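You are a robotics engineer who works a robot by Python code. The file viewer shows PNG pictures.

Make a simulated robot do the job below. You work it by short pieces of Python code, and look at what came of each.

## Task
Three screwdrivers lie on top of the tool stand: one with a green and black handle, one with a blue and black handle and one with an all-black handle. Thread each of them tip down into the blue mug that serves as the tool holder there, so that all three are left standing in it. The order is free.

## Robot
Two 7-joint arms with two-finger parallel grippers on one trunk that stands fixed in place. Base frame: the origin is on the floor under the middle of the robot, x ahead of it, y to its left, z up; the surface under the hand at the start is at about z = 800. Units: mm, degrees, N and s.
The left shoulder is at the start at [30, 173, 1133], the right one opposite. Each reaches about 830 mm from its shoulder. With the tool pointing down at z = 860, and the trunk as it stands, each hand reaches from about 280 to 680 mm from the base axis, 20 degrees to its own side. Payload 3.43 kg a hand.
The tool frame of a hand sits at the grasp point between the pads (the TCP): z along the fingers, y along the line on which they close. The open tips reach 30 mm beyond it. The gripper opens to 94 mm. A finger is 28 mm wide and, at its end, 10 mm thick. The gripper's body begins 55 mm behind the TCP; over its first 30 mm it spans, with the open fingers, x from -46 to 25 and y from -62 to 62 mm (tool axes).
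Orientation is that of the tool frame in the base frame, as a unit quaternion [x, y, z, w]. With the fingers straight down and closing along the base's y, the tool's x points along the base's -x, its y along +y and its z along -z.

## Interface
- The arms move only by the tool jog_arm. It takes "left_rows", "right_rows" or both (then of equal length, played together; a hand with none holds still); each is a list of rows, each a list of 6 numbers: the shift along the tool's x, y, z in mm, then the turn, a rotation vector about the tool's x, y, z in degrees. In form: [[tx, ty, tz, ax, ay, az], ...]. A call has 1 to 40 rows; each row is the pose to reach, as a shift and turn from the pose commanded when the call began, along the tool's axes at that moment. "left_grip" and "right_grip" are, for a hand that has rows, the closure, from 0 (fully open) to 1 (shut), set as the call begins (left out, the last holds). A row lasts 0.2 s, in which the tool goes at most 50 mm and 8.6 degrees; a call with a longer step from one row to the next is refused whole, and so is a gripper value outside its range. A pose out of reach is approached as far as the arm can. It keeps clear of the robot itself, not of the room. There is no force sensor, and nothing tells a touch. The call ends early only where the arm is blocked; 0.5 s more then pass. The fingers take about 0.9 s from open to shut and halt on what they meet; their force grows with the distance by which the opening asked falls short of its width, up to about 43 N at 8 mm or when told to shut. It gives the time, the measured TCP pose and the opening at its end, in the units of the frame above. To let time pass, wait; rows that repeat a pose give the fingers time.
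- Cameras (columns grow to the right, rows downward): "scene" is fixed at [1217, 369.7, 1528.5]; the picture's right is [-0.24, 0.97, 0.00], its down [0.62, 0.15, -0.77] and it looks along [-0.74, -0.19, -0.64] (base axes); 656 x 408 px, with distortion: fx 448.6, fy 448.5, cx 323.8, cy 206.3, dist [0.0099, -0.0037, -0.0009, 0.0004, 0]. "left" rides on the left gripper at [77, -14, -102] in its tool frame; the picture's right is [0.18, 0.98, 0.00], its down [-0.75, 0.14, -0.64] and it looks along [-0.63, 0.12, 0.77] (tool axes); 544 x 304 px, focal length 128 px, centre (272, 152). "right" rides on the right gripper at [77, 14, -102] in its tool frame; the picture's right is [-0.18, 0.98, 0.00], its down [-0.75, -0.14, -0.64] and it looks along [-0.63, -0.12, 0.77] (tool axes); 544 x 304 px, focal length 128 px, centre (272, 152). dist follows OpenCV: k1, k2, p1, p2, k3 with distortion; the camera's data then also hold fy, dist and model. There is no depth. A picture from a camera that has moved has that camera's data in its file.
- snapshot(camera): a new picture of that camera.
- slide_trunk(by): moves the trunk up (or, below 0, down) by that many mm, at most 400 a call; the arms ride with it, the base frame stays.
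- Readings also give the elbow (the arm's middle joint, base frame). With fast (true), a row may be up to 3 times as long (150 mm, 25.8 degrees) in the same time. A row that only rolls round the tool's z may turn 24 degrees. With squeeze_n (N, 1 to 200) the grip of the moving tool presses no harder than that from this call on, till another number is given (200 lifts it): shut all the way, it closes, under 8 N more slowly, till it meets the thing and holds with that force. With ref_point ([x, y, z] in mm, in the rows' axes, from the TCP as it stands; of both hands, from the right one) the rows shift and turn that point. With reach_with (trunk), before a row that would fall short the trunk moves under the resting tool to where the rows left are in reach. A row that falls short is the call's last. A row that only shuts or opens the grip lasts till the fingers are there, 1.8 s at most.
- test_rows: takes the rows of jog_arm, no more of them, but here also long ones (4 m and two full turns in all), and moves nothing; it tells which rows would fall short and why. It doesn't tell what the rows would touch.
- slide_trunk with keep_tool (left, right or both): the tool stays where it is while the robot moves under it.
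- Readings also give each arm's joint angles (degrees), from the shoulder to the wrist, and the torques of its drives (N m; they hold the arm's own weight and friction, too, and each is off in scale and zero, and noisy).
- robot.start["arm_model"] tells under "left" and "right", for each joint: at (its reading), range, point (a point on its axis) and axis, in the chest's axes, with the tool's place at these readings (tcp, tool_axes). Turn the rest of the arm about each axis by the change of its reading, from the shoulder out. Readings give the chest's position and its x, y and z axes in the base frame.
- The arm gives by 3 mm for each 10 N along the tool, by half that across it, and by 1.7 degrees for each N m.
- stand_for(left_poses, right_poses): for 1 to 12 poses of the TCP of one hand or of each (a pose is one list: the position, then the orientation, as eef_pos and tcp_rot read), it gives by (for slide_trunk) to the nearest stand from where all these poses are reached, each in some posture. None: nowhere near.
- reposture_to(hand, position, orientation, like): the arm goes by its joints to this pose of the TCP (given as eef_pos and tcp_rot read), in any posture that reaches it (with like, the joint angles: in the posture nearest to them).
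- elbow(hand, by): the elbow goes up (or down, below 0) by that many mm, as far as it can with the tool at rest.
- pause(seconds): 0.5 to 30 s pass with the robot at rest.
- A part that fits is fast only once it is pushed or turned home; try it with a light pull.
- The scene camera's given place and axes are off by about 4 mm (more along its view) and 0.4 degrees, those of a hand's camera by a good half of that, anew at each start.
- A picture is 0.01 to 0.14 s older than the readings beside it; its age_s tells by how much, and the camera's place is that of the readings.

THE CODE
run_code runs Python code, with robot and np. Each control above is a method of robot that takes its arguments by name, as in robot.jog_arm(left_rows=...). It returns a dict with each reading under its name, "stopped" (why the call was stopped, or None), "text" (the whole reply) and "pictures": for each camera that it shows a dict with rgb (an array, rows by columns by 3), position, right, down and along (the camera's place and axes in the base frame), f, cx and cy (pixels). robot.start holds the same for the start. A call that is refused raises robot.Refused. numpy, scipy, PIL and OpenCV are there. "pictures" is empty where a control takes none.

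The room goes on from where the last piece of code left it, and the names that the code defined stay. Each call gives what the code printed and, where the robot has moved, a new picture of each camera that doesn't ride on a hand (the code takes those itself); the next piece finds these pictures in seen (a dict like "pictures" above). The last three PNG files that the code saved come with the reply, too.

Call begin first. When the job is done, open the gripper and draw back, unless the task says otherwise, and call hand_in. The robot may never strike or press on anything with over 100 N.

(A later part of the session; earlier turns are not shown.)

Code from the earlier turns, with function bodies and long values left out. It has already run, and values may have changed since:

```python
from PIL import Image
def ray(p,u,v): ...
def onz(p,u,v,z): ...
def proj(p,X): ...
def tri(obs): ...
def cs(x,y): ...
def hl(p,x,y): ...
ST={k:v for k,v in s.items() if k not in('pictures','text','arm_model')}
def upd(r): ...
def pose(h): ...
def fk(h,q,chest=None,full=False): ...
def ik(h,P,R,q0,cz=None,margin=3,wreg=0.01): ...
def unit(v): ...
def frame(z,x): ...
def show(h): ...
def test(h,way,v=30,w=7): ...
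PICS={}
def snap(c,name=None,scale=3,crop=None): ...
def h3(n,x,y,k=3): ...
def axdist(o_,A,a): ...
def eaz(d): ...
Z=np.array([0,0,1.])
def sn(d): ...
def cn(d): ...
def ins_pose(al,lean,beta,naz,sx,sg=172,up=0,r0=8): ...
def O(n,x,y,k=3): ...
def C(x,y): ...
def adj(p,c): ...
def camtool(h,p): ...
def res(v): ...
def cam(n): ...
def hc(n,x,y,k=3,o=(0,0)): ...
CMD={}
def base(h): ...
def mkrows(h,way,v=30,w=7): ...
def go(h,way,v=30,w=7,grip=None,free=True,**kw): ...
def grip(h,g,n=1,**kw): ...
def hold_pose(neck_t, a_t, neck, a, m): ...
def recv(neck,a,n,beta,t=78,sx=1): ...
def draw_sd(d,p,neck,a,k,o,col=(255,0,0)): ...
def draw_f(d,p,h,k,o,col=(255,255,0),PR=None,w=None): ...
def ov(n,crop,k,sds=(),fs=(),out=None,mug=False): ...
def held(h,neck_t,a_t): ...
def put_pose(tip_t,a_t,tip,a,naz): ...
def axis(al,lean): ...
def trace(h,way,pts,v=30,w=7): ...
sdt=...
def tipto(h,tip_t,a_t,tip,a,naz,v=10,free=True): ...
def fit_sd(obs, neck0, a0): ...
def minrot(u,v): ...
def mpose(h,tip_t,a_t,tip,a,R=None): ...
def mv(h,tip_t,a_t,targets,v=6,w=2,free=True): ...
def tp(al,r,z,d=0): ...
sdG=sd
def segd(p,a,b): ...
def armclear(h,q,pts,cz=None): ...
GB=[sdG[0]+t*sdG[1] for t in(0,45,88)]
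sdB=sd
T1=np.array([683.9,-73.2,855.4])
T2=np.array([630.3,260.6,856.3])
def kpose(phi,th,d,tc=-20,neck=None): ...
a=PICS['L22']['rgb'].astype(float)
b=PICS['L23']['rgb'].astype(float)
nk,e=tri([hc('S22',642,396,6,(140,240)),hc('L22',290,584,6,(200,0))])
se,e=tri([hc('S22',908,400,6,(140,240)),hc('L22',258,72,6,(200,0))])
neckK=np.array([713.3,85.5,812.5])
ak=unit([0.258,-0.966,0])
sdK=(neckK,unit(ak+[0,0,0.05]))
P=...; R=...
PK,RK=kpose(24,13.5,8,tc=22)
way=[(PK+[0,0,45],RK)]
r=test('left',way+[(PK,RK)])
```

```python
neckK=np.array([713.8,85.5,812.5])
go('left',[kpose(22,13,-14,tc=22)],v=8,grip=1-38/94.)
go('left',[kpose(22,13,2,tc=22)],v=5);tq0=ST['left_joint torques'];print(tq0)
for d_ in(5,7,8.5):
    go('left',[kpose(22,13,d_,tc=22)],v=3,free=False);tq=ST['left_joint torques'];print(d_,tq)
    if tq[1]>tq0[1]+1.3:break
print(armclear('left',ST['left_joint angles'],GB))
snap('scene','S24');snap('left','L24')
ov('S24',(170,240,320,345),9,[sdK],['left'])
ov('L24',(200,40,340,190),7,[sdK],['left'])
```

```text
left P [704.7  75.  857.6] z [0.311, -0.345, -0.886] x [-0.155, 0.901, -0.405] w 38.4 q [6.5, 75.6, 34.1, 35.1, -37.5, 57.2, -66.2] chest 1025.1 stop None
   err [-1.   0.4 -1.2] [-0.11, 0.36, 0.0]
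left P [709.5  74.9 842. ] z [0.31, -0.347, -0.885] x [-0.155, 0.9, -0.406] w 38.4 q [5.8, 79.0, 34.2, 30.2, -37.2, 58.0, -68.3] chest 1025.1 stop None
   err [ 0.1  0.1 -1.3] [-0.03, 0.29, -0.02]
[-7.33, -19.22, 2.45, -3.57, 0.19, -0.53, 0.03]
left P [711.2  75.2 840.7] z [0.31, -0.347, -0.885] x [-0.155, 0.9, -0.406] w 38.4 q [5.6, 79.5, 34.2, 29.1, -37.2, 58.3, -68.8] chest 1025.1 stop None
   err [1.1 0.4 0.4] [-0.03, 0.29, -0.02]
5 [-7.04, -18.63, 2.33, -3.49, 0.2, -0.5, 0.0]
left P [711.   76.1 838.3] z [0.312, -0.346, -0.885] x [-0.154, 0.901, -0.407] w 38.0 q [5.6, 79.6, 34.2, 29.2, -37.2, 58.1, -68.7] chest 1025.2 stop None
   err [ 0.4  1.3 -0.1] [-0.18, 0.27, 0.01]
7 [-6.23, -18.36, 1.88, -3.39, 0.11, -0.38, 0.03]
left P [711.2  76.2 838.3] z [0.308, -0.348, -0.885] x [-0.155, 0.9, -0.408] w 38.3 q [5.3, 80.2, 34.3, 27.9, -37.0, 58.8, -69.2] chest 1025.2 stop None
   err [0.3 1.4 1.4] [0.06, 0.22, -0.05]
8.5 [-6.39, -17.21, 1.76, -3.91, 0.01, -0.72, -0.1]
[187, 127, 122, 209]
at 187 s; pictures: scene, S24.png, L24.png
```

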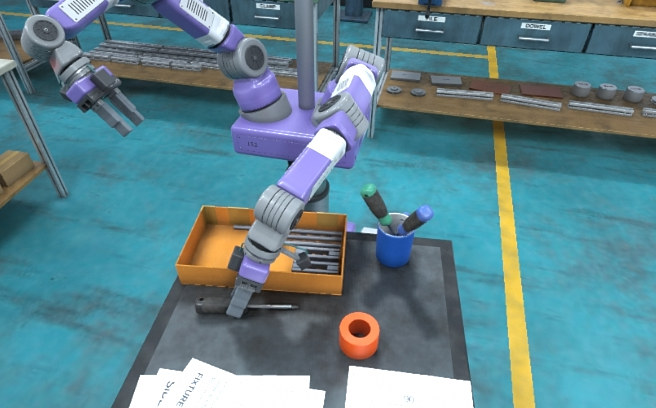

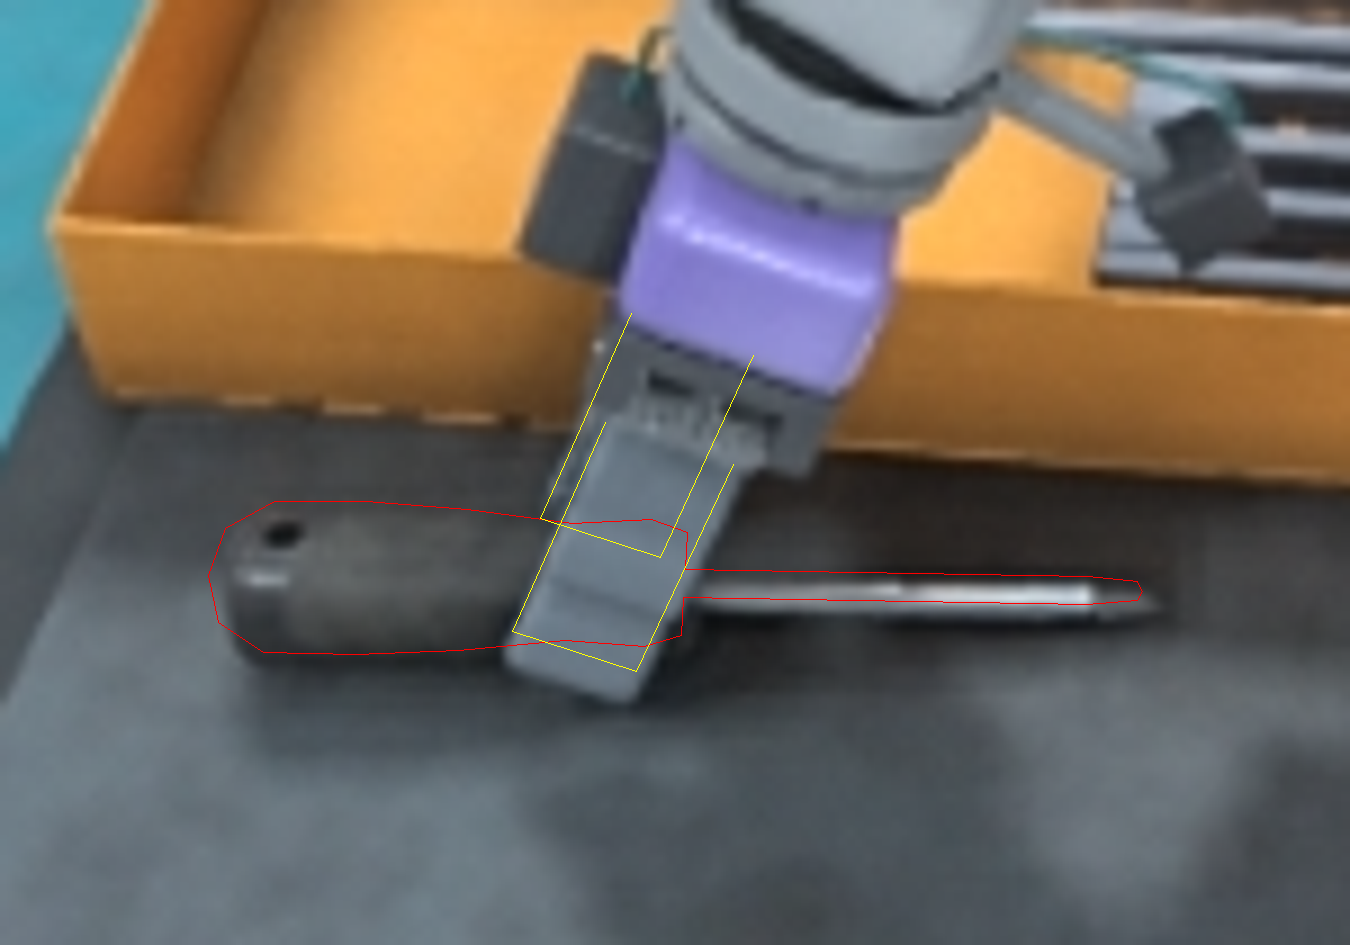

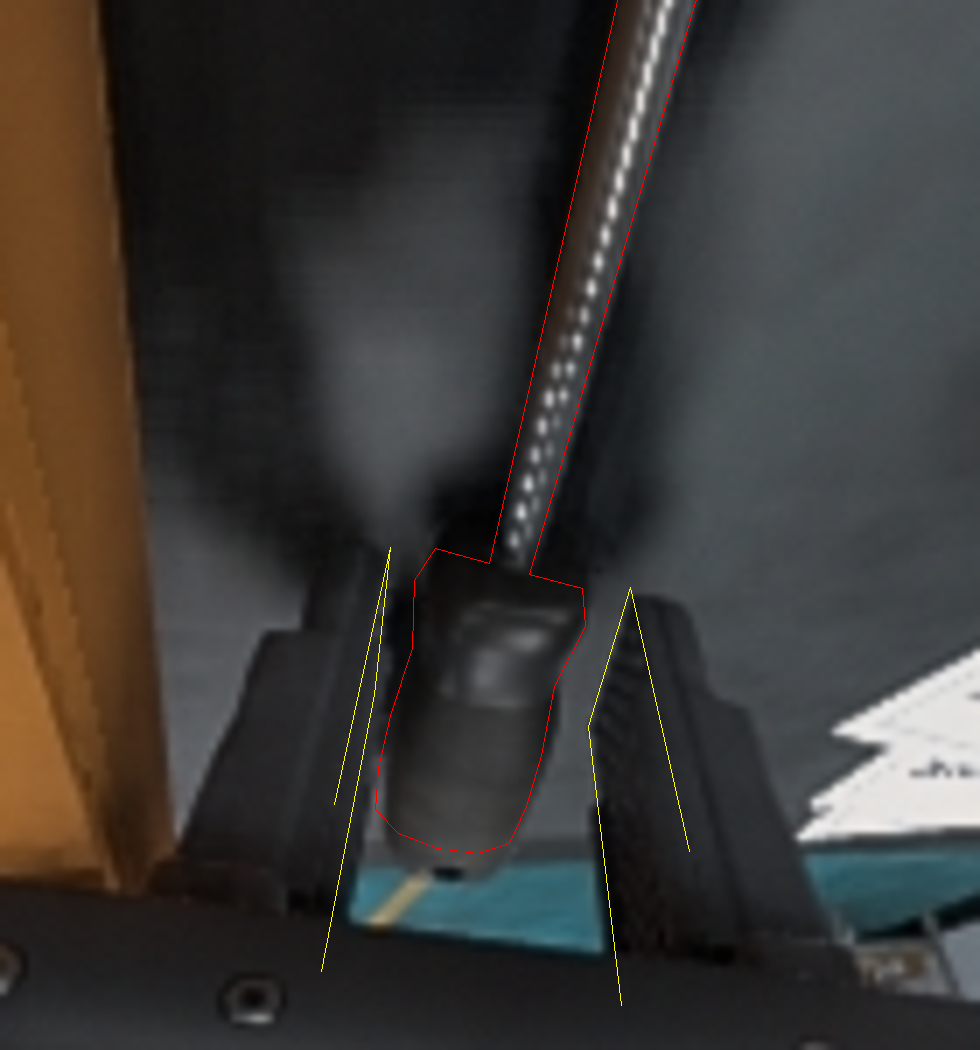

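```python
grip('left',1.0,squeeze_n=200)
Pk0,Rk0=pose('left')
P,R=base('left')
go('left',[(P+[0,0,14],R)],v=4)
upd(robot.pause(seconds=0.5));print(ST['left_width'])
snap('left','L25');snap('scene','S25')
neck_t=Rk0.T@(np.array([713.8,85.5,812.5])-Pk0);a_t=Rk0.T@sdK[1];print(neck_t,np.round(a_t,3).tolist());neck_t[1]=0;a_t[1]=0;a_t=unit(a_t)
sd=held('left',neck_t,a_t)
ov('S25',(170,240,320,345),9,[sd],['left'])
ov('L25',(200,40,340,190),7,[sd],['left'])
```

```text
left P [711.6  75.7 838.3] z [0.307, -0.35, -0.885] x [-0.154, 0.9, -0.409] w 27.4 q [5.2, 80.6, 34.4, 27.2, -36.9, 59.0, -69.5] chest 1025.2 stop None
left P [711.2  75.7 850.2] z [0.308, -0.348, -0.885] x [-0.155, 0.9, -0.408] w 27.4 q [4.8, 79.3, 34.3, 27.5, -36.8, 60.0, -69.0] chest 1025.1 stop None
   err [ 0.3  0.9 -0.7] [0.06, 0.22, -0.05]
27.4
[19.  -1.1 20.1] [-0.928, 0.001, 0.373]
at 189 s; pictures: scene, S25.png, L25.png
```

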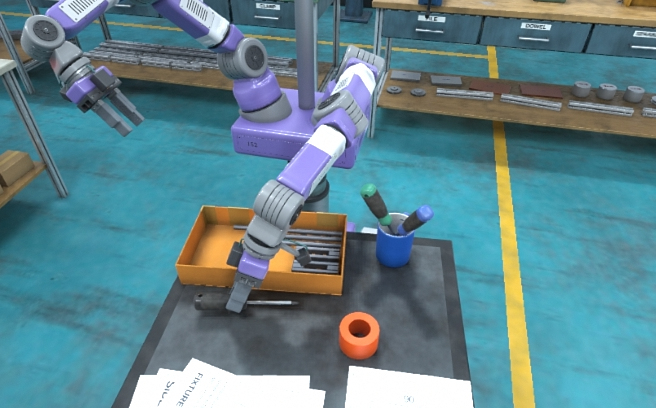

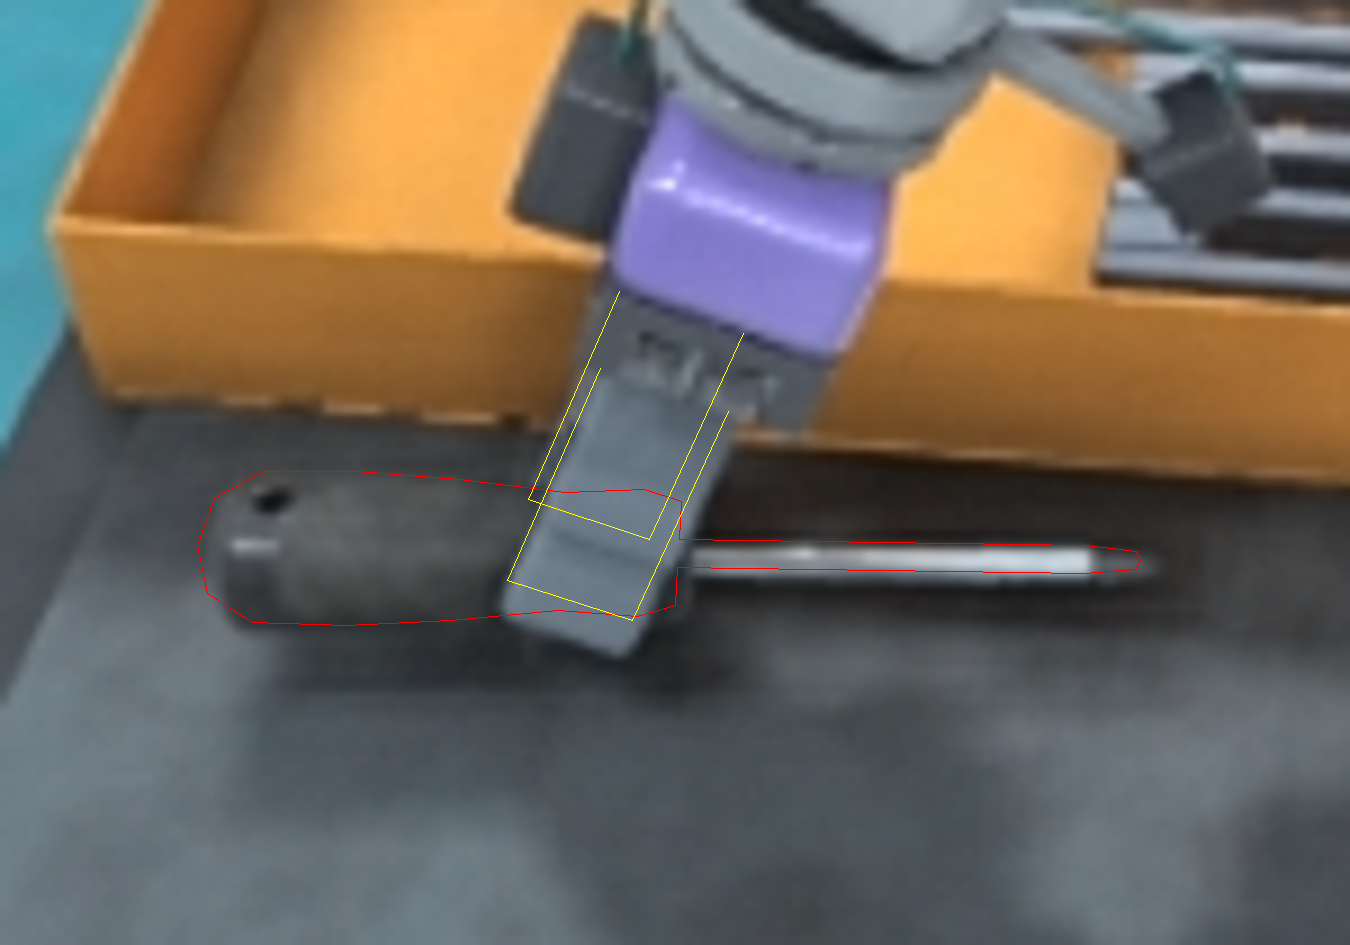

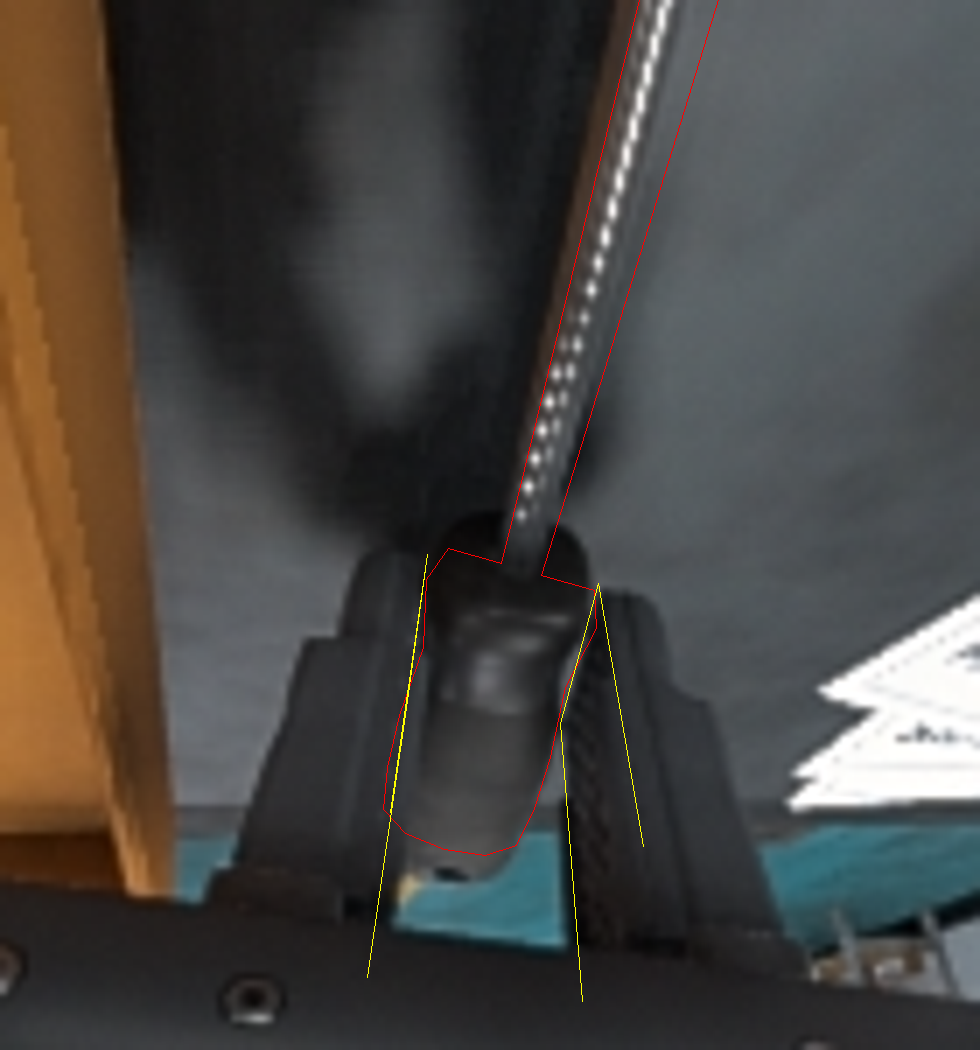

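```python
P,R=base('left')
go('left',[(P+[-3,0,60],R),(P+[-60,-10,125],R)],v=15)
upd(robot.slide_trunk(by=105,keep_tool='both'));CMD.clear()
aH=np.array([0,-1.,0]);neckH=np.array([540,85,965.])
PLh,RLh=hold_pose(neck_t,a_t,neckH,aH,-Z)
beta=27
PRh,RRh=recv(neckH,aH,-Z,beta,t=80)
wayR=[([480,-200,1080],frame([0,0.3,-1],[-1,0,0])),(PRh-110*RRh[:,2]+[0,-20,10],RRh)]
r1=test('left',[(PLh,RLh)]);r2=test('right',wayR+[(PRh,RRh)])
if 'every row' in r1['text'] and 'every row' in r2['text']:
    go('right',wayR,grip=0.38)
    go('left',[(PLh,RLh)],v=20,w=5)
    go('right',[(PRh-70*RRh[:,2],RRh)],v=15)
    snap('right','R26');snap('scene','S26')
    sd=held('left',neck_t,a_t);print(sd)
    ov('S26',(160,120,350,230),7,[sd],['left','right'])
    ov('R26',(200,10,340,170),6,[sd],['left','right'])
```

```text
left P [651.1  64.5 974.1] z [0.309, -0.348, -0.885] x [-0.156, 0.9, -0.408] w 27.4 q [9.1, 55.5, 38.0, 58.9, -38.9, 57.9, -53.5] chest 1025.3 stop None
   err [ 0.1 -0.6 -1.6] [0.02, 0.15, -0.12]
every row is in reach
right hand would fall short: row 29, 30, 31, 32, 33, 34 (row 29: joint 7 at its end (1 is at the shoulder); short by 1.0 mm and 58.0 degrees; another posture of the arm reaches the last pose; with reach_with the robot looks for a place from which the rows are in reach)
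at 194 s; pictures: scene
```

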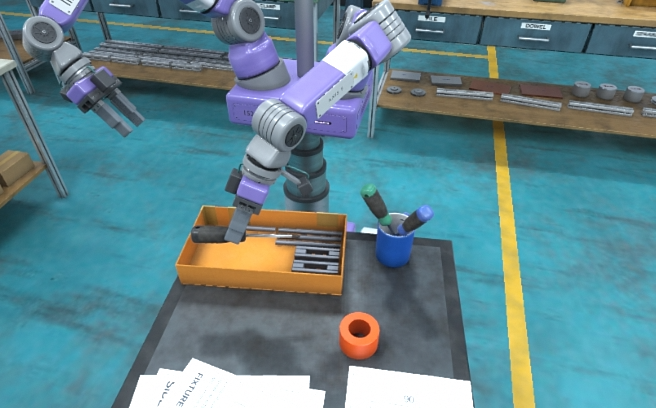

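```python
def tgo(h,way,extra=(),**kw):
    r=test(h,list(way)+list(extra))
    if 'every row' not in r['text']: raise RuntimeError('not in reach')
    return go(h,way,**kw)
tgo('right',wayR[:1],grip=0.38)
tgo('right',wayR[1:],[(PRh,RRh)])
tgo('left',[(PLh,RLh)],v=20,w=5)
tgo('right',[(PRh-70*RRh[:,2],RRh)],v=15)
snap('right','R26');snap('scene','S26')
sd=held('left',neck_t,a_t);print(sd)
ov('S26',(160,120,350,230),7,[sd],['left','right'])
ov('R26',(200,10,340,170),6,[sd],['left','right'])
```

```text
every row is in reach
right P [ 479.5 -199.7 1080.4] z [0.003, 0.291, -0.957] x [-1.0, 0.006, -0.001] w 58.2 q [-7.3, 26.0, -14.9, 92.3, 3.8, 62.0, -7.6] chest 1128.8 stop None
   err [-0.5  0.3  0.4] [-0.21, -0.16, 0.32]
every row is in reach
right P [ 538.9 -114.6 1026.4] z [-0.002, 0.892, -0.452] x [0.003, 0.452, 0.892] w 58.2 q [4.8, 49.7, -13.8, 78.7, 53.7, 76.5, 49.9] chest 1130.2 stop None
   err [-1.1 -1.6  1.5] [0.1, 0.11, 0.15]
every row is in reach
left P [539.9  76.3 989.2] z [0.003, -0.377, -0.926] x [-0.002, 0.926, -0.377] w 27.7 q [20.3, 52.9, 40.3, 82.9, -35.2, 56.9, -62.4] chest 1130.3 stop None
   err [-0.1  1.5 -1.5] [-0.19, -0.3, -0.13]
every row is in reach
right P [540.4 -55.4 996.6] z [-0.005, 0.892, -0.452] x [-0.002, 0.452, 0.892] w 58.2 q [1.4, 53.4, -11.1, 81.2, 56.7, 69.0, 48.1] chest 1130.3 stop None
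   err [ 0.4  2.  -0.2] [0.27, 0.11, -0.12]
(array([540.2,  85.9, 963.1]), array([ 0., -1.,  0.]))
at 203 s; pictures: scene, S26.png, R26.png
```

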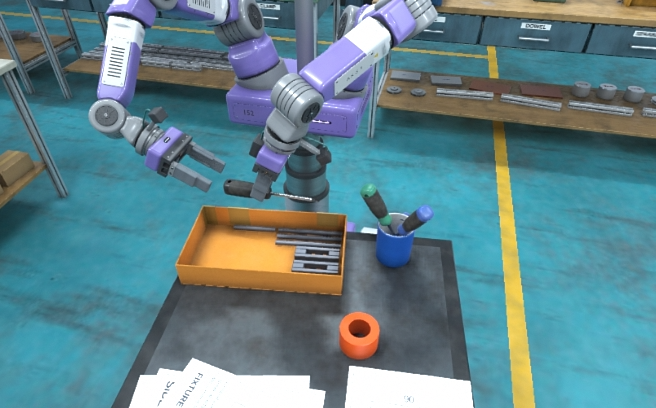

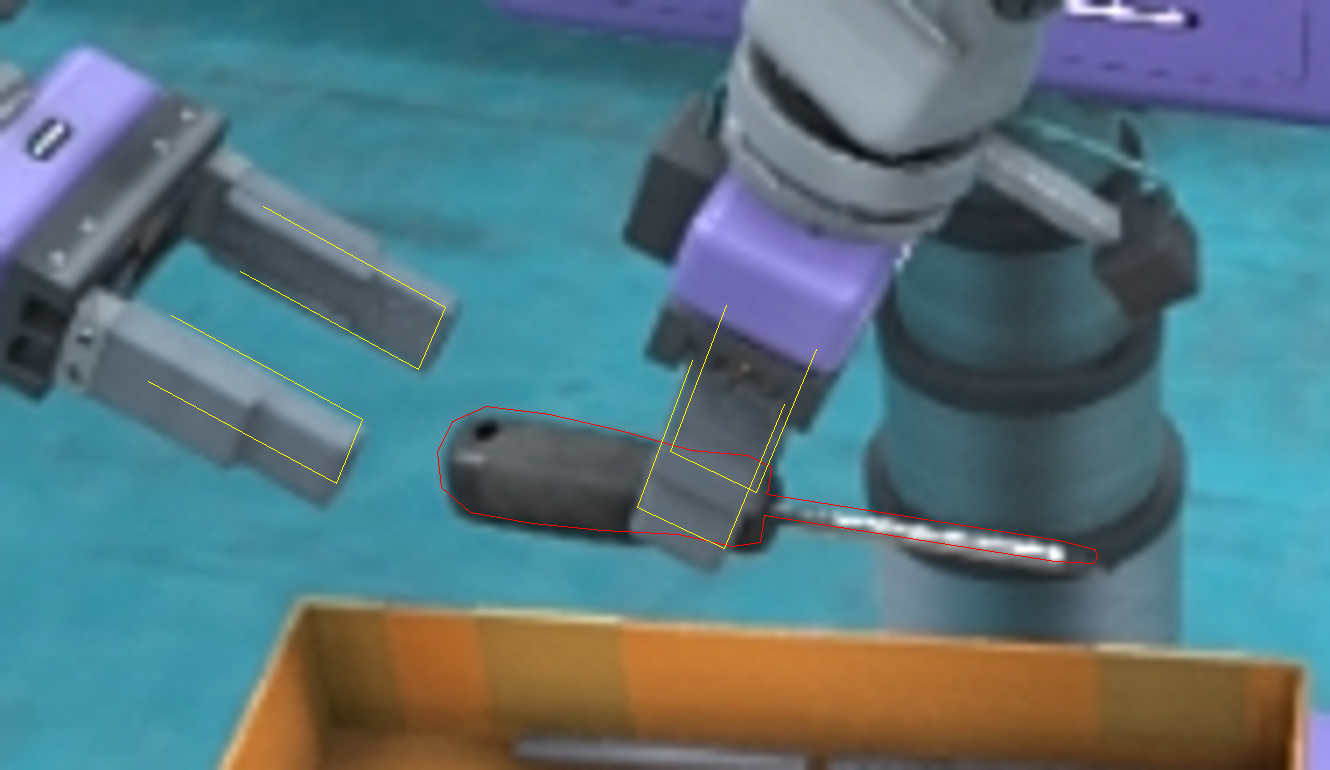

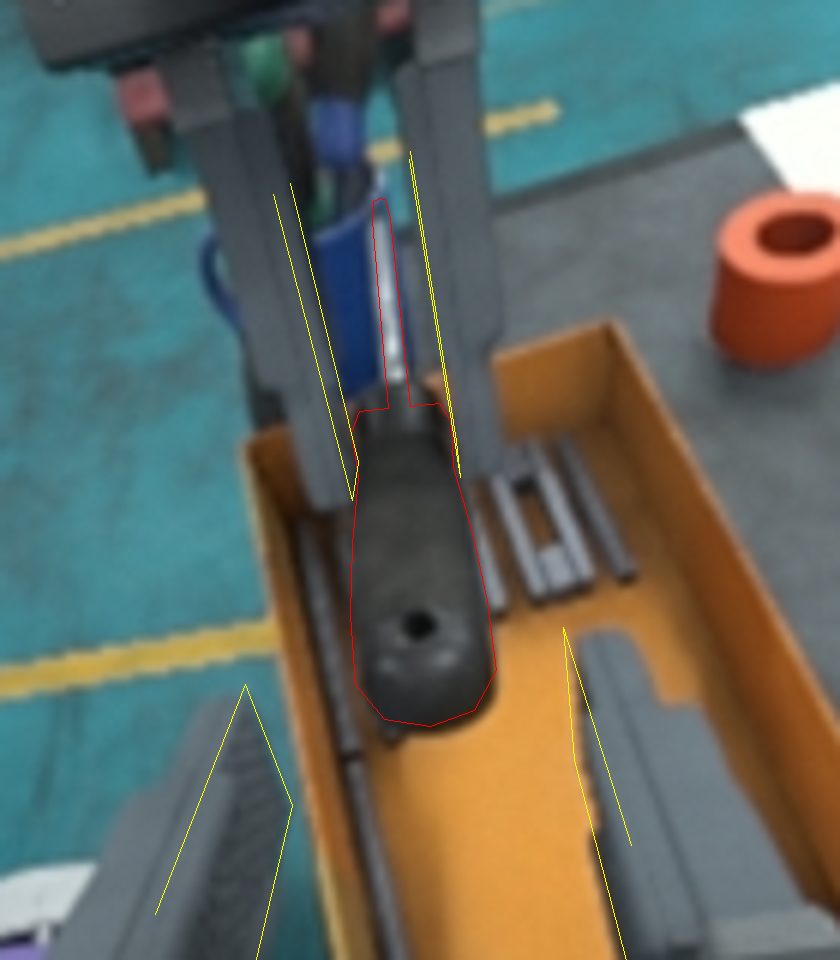

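```python
tgo('right',[(PRh+[0,1.5,-2.5],RRh)],v=12)
snap('right','R27a')
grip('right',1.0,squeeze_n=200)
grip('right',1.0,n=2)
if 27<ST['right_width']<37:
    grip('left',0.4)
    P,R=base('left')
    go('left',[(P-25*R[:,2],R)],v=8)
    go('left',[(P-100*R[:,2]+[0,30,0],R)],v=20)
snap('right','R27');snap('scene','S27');snap('left','L27')
ov('S27',(160,120,350,230),7,[sd],['right'])
ov('R27',(200,10,340,190),5,[sd],['right'])
ov('L27',(220,10,340,170),6,[sd],[])
```

```text
every row is in reach
right P [540.1   7.8 963.7] z [-0.005, 0.892, -0.452] x [-0.002, 0.452, 0.892] w 58.2 q [-2.0, 59.1, -7.9, 81.4, 60.3, 61.4, 46.5] chest 1130.3 stop None
   err [0.1 1.3 1.2] [0.27, 0.11, -0.12]
right P [539.    5.9 964.2] z [0.002, 0.892, -0.451] x [0.0, 0.451, 0.892] w 34.2 q [-1.8, 58.8, -7.7, 81.9, 60.6, 61.1, 46.2] chest 1130.3 stop None
right P [539.    5.9 964. ] z [0.003, 0.892, -0.452] x [-0.0, 0.452, 0.892] w 34.0 q [-1.8, 58.8, -7.7, 81.9, 60.6, 61.1, 46.1] chest 1130.3 stop None
left P [540.6  74.2 990.1] z [-0.001, -0.371, -0.929] x [-0.002, 0.929, -0.371] w 56.7 q [19.8, 52.9, 40.0, 82.6, -35.4, 57.3, -62.0] chest 1130.3 stop None
left P [ 539.    82.7 1012.6] z [-0.001, -0.371, -0.929] x [-0.002, 0.929, -0.371] w 56.7 q [20.5, 50.6, 41.1, 82.1, -33.9, 59.9, -62.9] chest 1130.3 stop None
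   err [-0.9 -1.9 -0.9] [0.12, 0.21, -0.06]
left P [ 540.4  141.9 1082.1] z [-0.001, -0.368, -0.93] x [-0.004, 0.93, -0.368] w 56.7 q [24.8, 44.1, 44.2, 76.1, -29.1, 71.2, -69.7] chest 1130.2 stop None
   err [ 0.5 -0.8 -0.9] [0.09, 0.36, -0.22]
at 210 s; pictures: scene, S27.png, R27.png, L27.png
```

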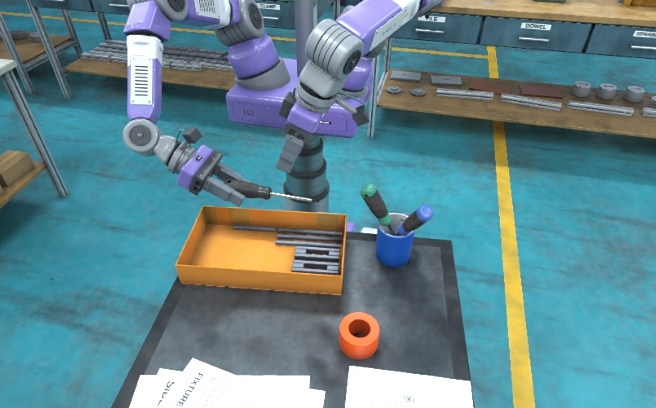

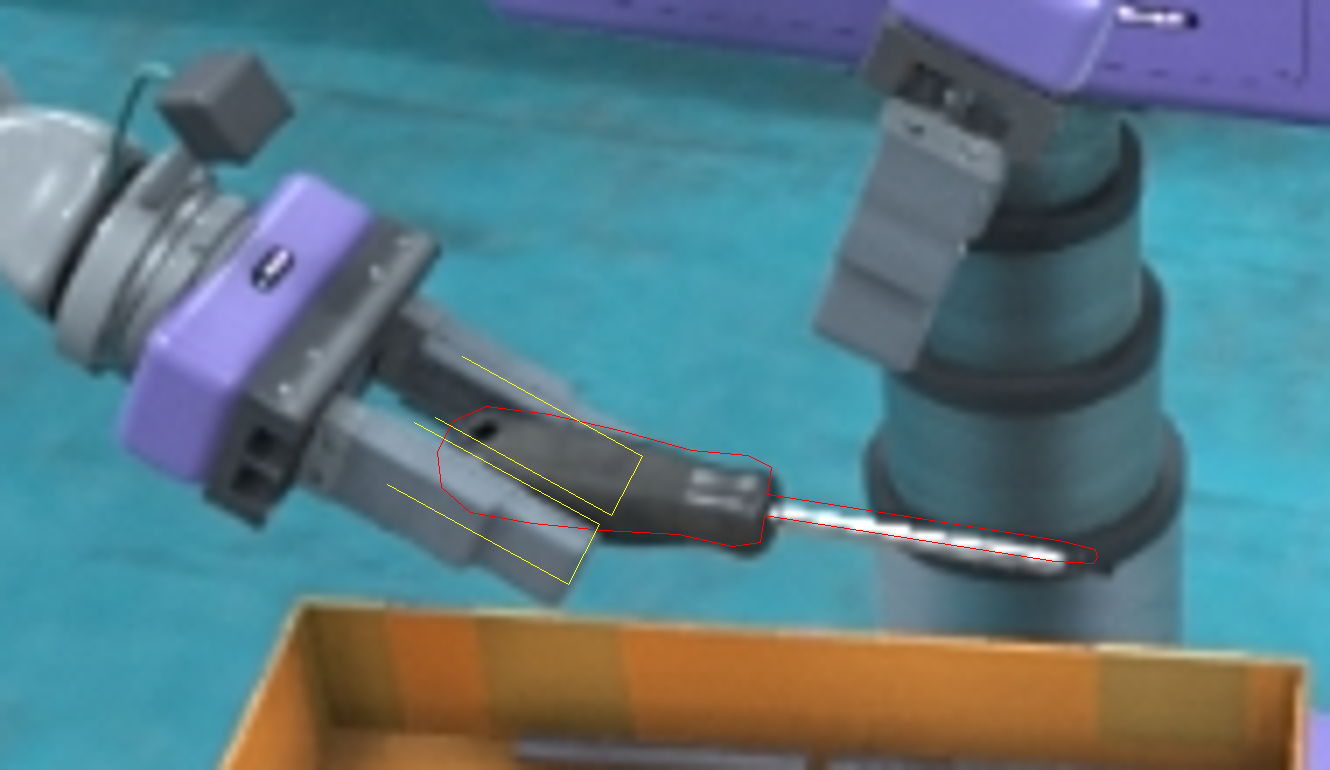

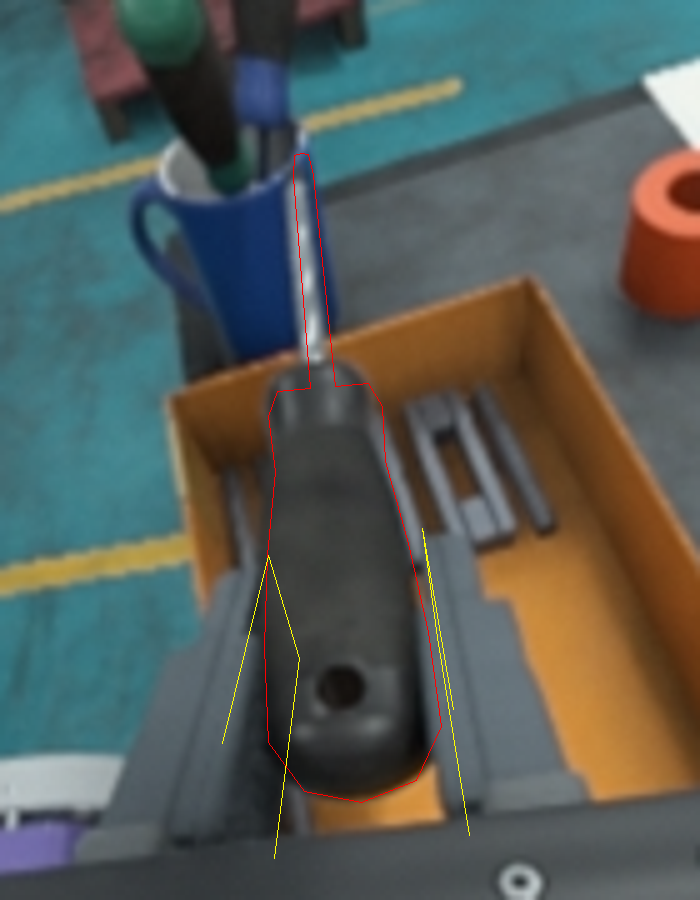

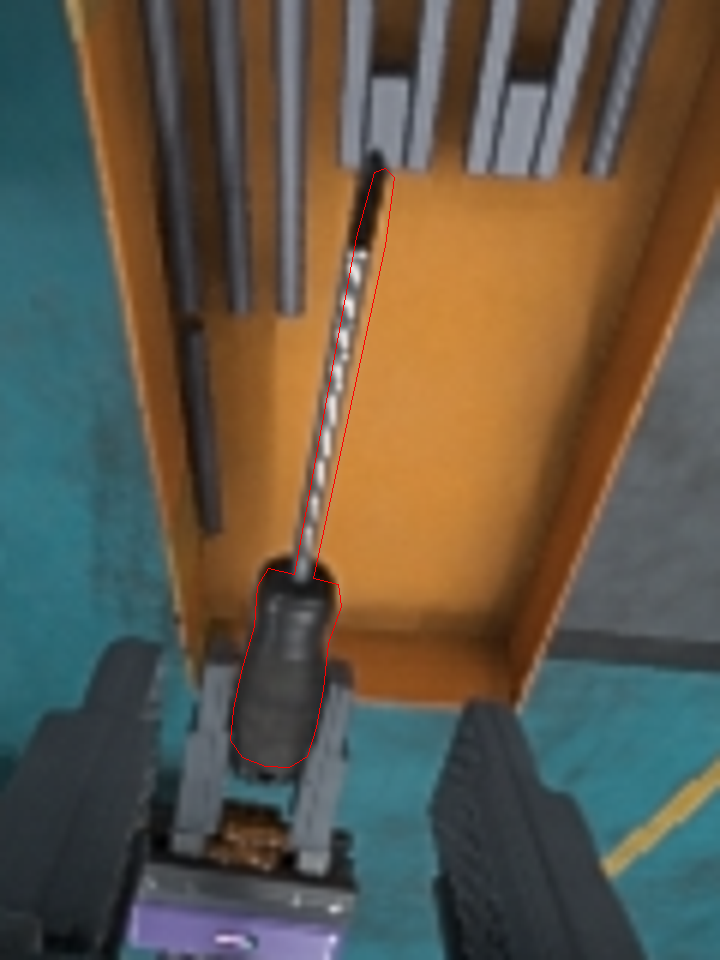

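```python
tipK,e=tri([hc('S27',1113,569,7,(160,120)),hc('L27',377,151,6,(220,10))]);print(tipK,e)
nkK,e=tri([hc('S27',770,511,7,(160,120)),hc('L27',303,578,6,(220,10))]);print(nkK,e)
P,R=pose('right')
tipK=np.array([539.0,189.5,960.0]);buttK=np.array([539.3,-15,963.0])
tip_r=R.T@(tipK-P);a_r=R.T@unit(buttK-tipK);print(tip_r,np.round(a_r,3).tolist())
Rtop=frame([0,0,-1],eaz(150))
tgo('left',[([545,250,1110],None),([535,335,1075],Rtop)],v=25)
snap('left','L28');snap('scene','S28')
ov('L28',(200,0,360,150),7,[sdB,sdG],[],mug=True)
RvL2=frame(eaz(293)*sn(30)-Z*cn(30),eaz(113))
tgo('left',[([480,480,1100],RvL2),([415,540,1010],RvL2)],v=25)
print(ST['left_elbow'])
```

```text
[538.  188.4 958. ] [1.7, 1.7]
[540.6  86.3 962.3] [1.4, 1.4]
[ 80.2  -3.  162.7] [-0.441, 0.005, -0.898]
every row is in reach
left P [ 534.   335.7 1074.1] z [-0.001, -0.004, -1.0] x [-0.866, 0.5, -0.001] w 56.7 q [25.7, 38.1, 25.1, 69.0, -36.1, 76.4, -26.8] chest 1129.6 stop None
   err [-1.   0.7 -0.9] [0.22, -0.06, 0.02]
every row is in reach
left P [ 416.2  540.3 1010.7] z [0.199, -0.459, -0.866] x [-0.336, 0.798, -0.5] w 56.7 q [69.8, 46.6, 43.0, 57.1, -16.8, 80.9, -105.4] chest 1129.6 stop None
   err [1.2 0.3 0.7] [-0.21, 0.01, 0.17]
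[140.9, 459.2, 1243.6]
at 217 s; pictures: scene, S28.png, L28.png
```

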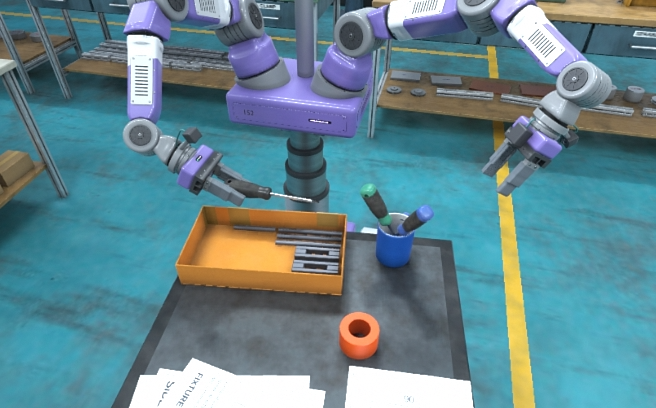

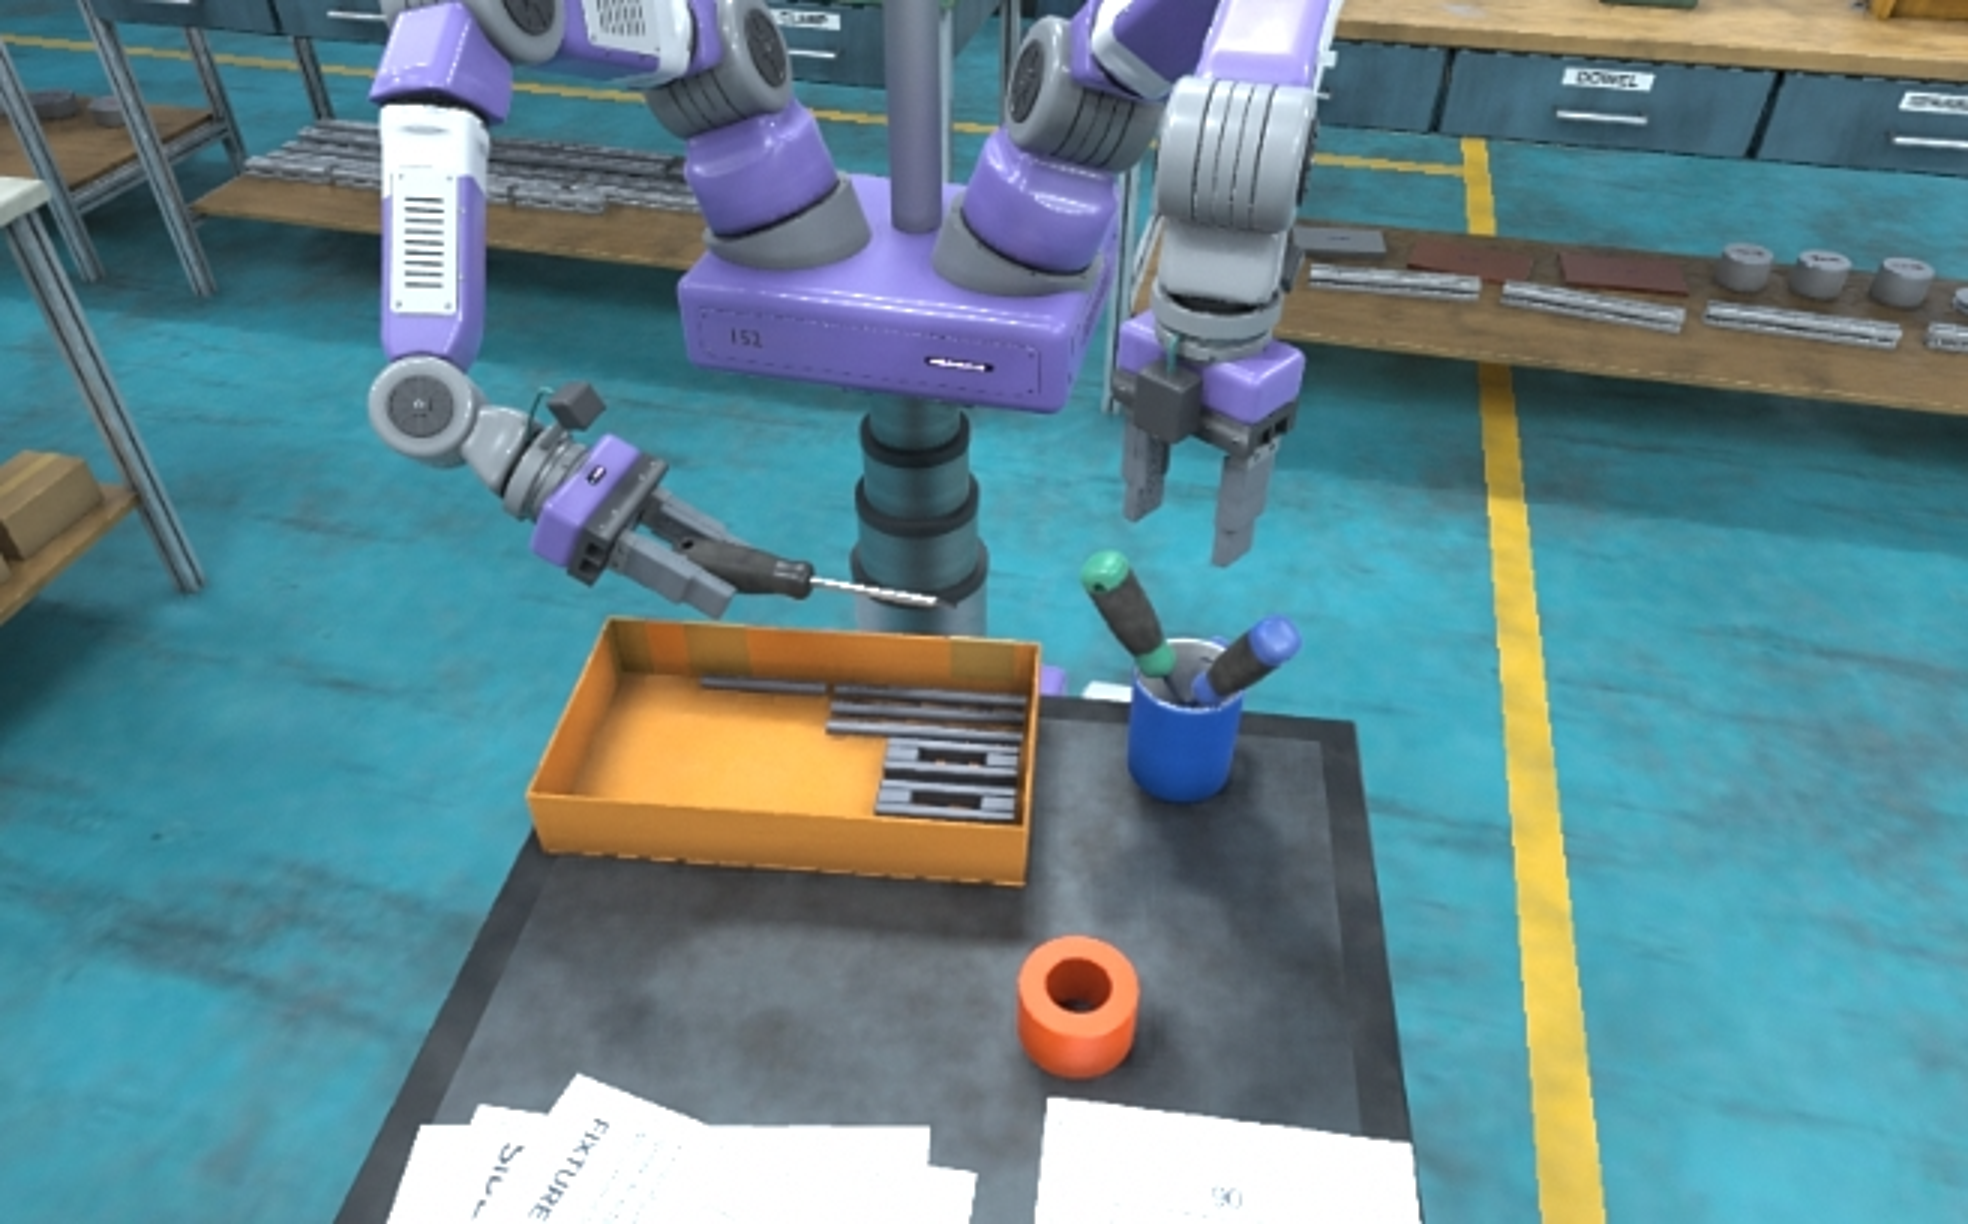

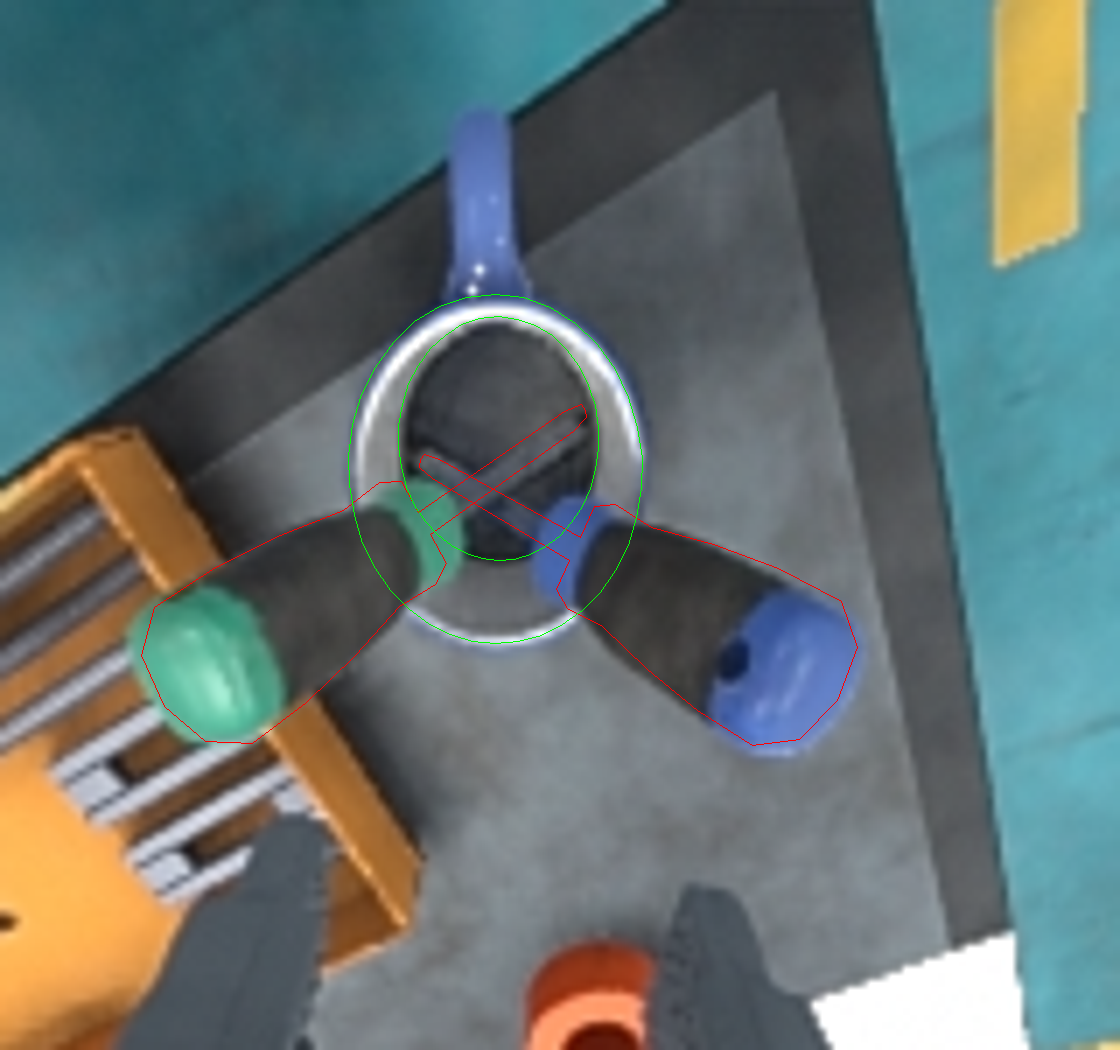

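```python
def lined(p1,a1,p2,a2):
    n=unit(np.cross(a1,a2));return abs((p1-p2)@n)
off=np.array([1.0,0.3,0])
print('green-blue',lined(*sdG,*sdB))
for al_,d_ in((150,-10),(158,-10),(158,-11),(165,-11),(165,-12)):
    t_=tp(al_,30,805.5,d_)+off;a_=axis(al_,29)
    nk_=t_+108*a_
    print(al_,d_,'green',round(lined(t_,a_,*sdG),1),'blue',round(lined(t_,a_,*sdB),1),'collars',round(np.linalg.norm(nk_-sdG[0]-6*sdG[1]),1),round(np.linalg.norm(nk_-sdB[0]-6*sdB[1]),1))
alK=158;dK=-11;aK=axis(alK,28);tipF=tp(alK,29,805.5,dK)+off;nazK=62
tip_r=np.array([80.4,-1.5,163.0]);a_r=unit([-0.441,0,-0.898])
w1=[put_pose(tip_r,a_r,[500,150,950],axis(265,50),350)]
w2=[put_pose(tip_r,a_r,[430,270,940],axis(215,22),50),put_pose(tip_r,a_r,[425,365,935],axis(165,22),60),put_pose(tip_r,a_r,tipF+125*aK,aK,nazK)]
wF=[put_pose(tip_r,a_r,tipF,aK,nazK)]
pts=[tip_r,tip_r+100*a_r,[77,14,-102],[-46,0,-110],[0,0,-205],[0,48,-70],[0,-48,-70],[0,32,30],[0,-32,30]]
T=trace('right',w1+w2+wF,pts)
BB=[sdB[0]+t*sdB[1] for t in(0,45,88)]
print('green',[round(min(segd(p,GB[0],GB[-1]) for p in T[:,3*i:3*i+3])) for i in range(len(pts))])
print('blue',[round(min(segd(p,BB[0],BB[-1]) for p in T[:,3*i:3*i+3])) for i in range(len(pts))])
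print('min z',T[:,2::3].min(0));print(T[::3,[0,1,2,6,7,8,12,13,14]].round(0))
test('right',w1+w2+wF)
```

```text
green-blue 8.763221304441515
150 -10 green 9.2 blue 10.0 collars 46.7 35.5
158 -10 green 8.8 blue 11.1 collars 45.6 38.1
158 -11 green 9.6 blue 11.8 collars 46.3 37.7
165 -11 green 9.1 blue 12.8 collars 45.2 39.9
165 -12 green 9.9 blue 13.5 collars 45.9 39.6
green [40, 40, 143, 186, 237, 165, 111, 99, 74]
blue [31, 32, 201, 177, 270, 171, 132, 87, 45]
min z [ 805.5  893.8 1004.7  984.5 1071.   997.   999.9  927.1  952.4]
[[ 529.  189.  960.  540.  -43. 1088.  533. -171. 1071.]
 [ 507.  185.  955.  497.  -28. 1113.  505. -157. 1112.]
 [ 495.  178.  949.  454.  -16. 1126.  472. -142. 1146.]
 [ 492.  167.  946.  414.   -9. 1129.  435. -130. 1171.]
 [ 497.  154.  948.  382.   -8. 1124.  398. -120. 1187.]
 [ 478.  174.  940.  349.   21. 1116.  367.  -74. 1202.]
 [ 453.  205.  931.  320.   63. 1111.  335.   -8. 1219.]
 [ 438.  236.  931.  297.  103. 1112.  301.   59. 1234.]
 [ 430.  270.  940.  280.  144. 1119.  265.  126. 1247.]
 [ 427.  317.  935.  277.  219. 1130.  258.  223. 1258.]
 [ 425.  365.  935.  273.  295. 1141.  249.  322. 1265.]
 [ 483.  364.  894.  316.  311. 1093.  283.  349. 1212.]
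 [ 516.  351.  828.  349.  298. 1027.  315.  336. 1146.]]
right hand would fall short: row 33, 34, 35, 36, 37, 38 (row 33: joint 2, 7 at its end (1 is at the shoulder); short by 1.0 mm and 12.0 degrees; another posture of the arm reaches the last pose; with reach_with the robot looks for a place from which the rows are in reach)
at 217 s; pictures: scene
```

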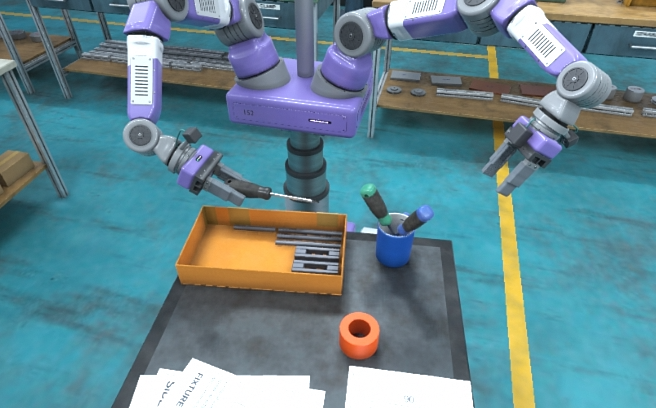

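```python
RvL3=frame(eaz(305)*sn(32)-Z*cn(32),eaz(125))
tgo('left',[([350,560,990],RvL3)],v=25);print(ST['left_elbow'])
tgo('right',w1,v=25,w=6)
tgo('right',w2[:1],w2[1:]+wF,v=25,w=6)
print(ST['right_elbow'])
for W in w2[1:]+wF:
    q,e=ik('right',*W,ST['right_joint angles'])
    J=fk('right',q,full=True)[2];JL=fk('left',ST['left_joint angles'],full=True)[2]
    pr=[J[3]+(J[5]-J[3])*t for t in np.linspace(0,1,8)]
    print(q,round(e,1),'to left arm',round(min(min(segd(p,JL[1],JL[3]),segd(p,JL[3],JL[5])) for p in pr)))
```

```text
every row is in reach
left P [349.6 559.5 990.7] z [0.307, -0.434, -0.847] x [-0.487, 0.693, -0.532] w 56.7 q [85.6, 41.1, 46.5, 72.5, -11.2, 69.7, -103.8] chest 1129.4 stop None
   err [-0.4 -0.5  0.7] [-0.13, -0.14, -0.07]
[75.1, 467.1, 1265.9]
every row is in reach
right P [ 488.8   12.5 1068.8] z [0.495, 0.629, -0.6] x [-0.861, 0.446, -0.244] w 33.8 q [1.1, 27.6, 15.4, 121.2, 106.7, 10.2, -78.9] chest 1130.3 stop None
   err [0.5 0.3 0.8] [0.26, 0.08, -0.01]
every row is in reach
right P [ 373.8  232.1 1109.7] z [0.531, 0.515, -0.673] x [-0.376, -0.569, -0.732] w 34.0 q [-78.2, 39.3, -30.7, 113.8, 130.2, 0.1, -130.1] chest 1130.3 stop None
   err [ 0.5 -0.   1.2] [0.3, -0.02, -0.08]
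[94.1, -45.3, 1420.3]
[ -71.    63.    -7.7   66.1  146.1  -43.  -160.2] 0.0 to left arm 198
[ -69.5   73.6   -9.2   51.7  145.1  -48.3 -166. ] 0.0 to left arm 192
[ -63.    82.6  -11.    53.7  139.9  -35.7 -161.5] 0.0 to left arm 200
at 224 s; pictures: scene
```

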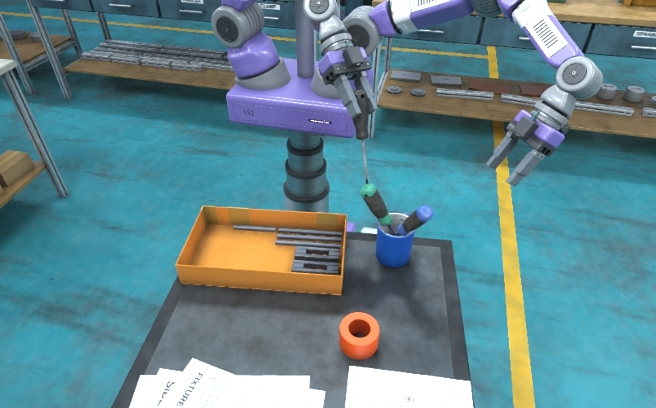

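```python
tgo('right',w2[1:2],w2[2:]+wF,v=15,w=4)
tgo('right',w2[2:],wF,v=12,w=4)
snap('scene','S29');snap('left','L29');snap('right','R29')
sd=sdt('right',tip_r,a_r,103)
ov('S29',(340,110,480,280),6,[sd,sdG,sdB],[],mug=True)
ov('L29',(220,80,340,190),9,[sd,sdG,sdB],[],mug=True)
ov('R29',(170,0,360,190),6,[sd,sdG,sdB],[],mug=True)
```

```text
every row is in reach
right P [ 358.5  383.8 1102.7] z [0.529, 0.302, -0.793] x [-0.264, -0.83, -0.492] w 34.0 q [-65.0, 62.7, 3.3, 66.1, 133.8, -46.5, -154.1] chest 1128.6 stop None
   err [ 0.3  0.2 -0.3] [-0.15, 0.0, 0.29]
every row is in reach
right P [ 393.2  401.8 1076.1] z [0.591, 0.23, -0.773] x [-0.216, -0.878, -0.427] w 34.0 q [-64.3, 73.5, 3.0, 51.1, 131.3, -52.4, -161.0] chest 1128.6 stop None
   err [0.7 0.3 0.4] [0.27, 0.23, 0.24]
at 228 s; pictures: scene, S29.png, L29.png, R29.png
```

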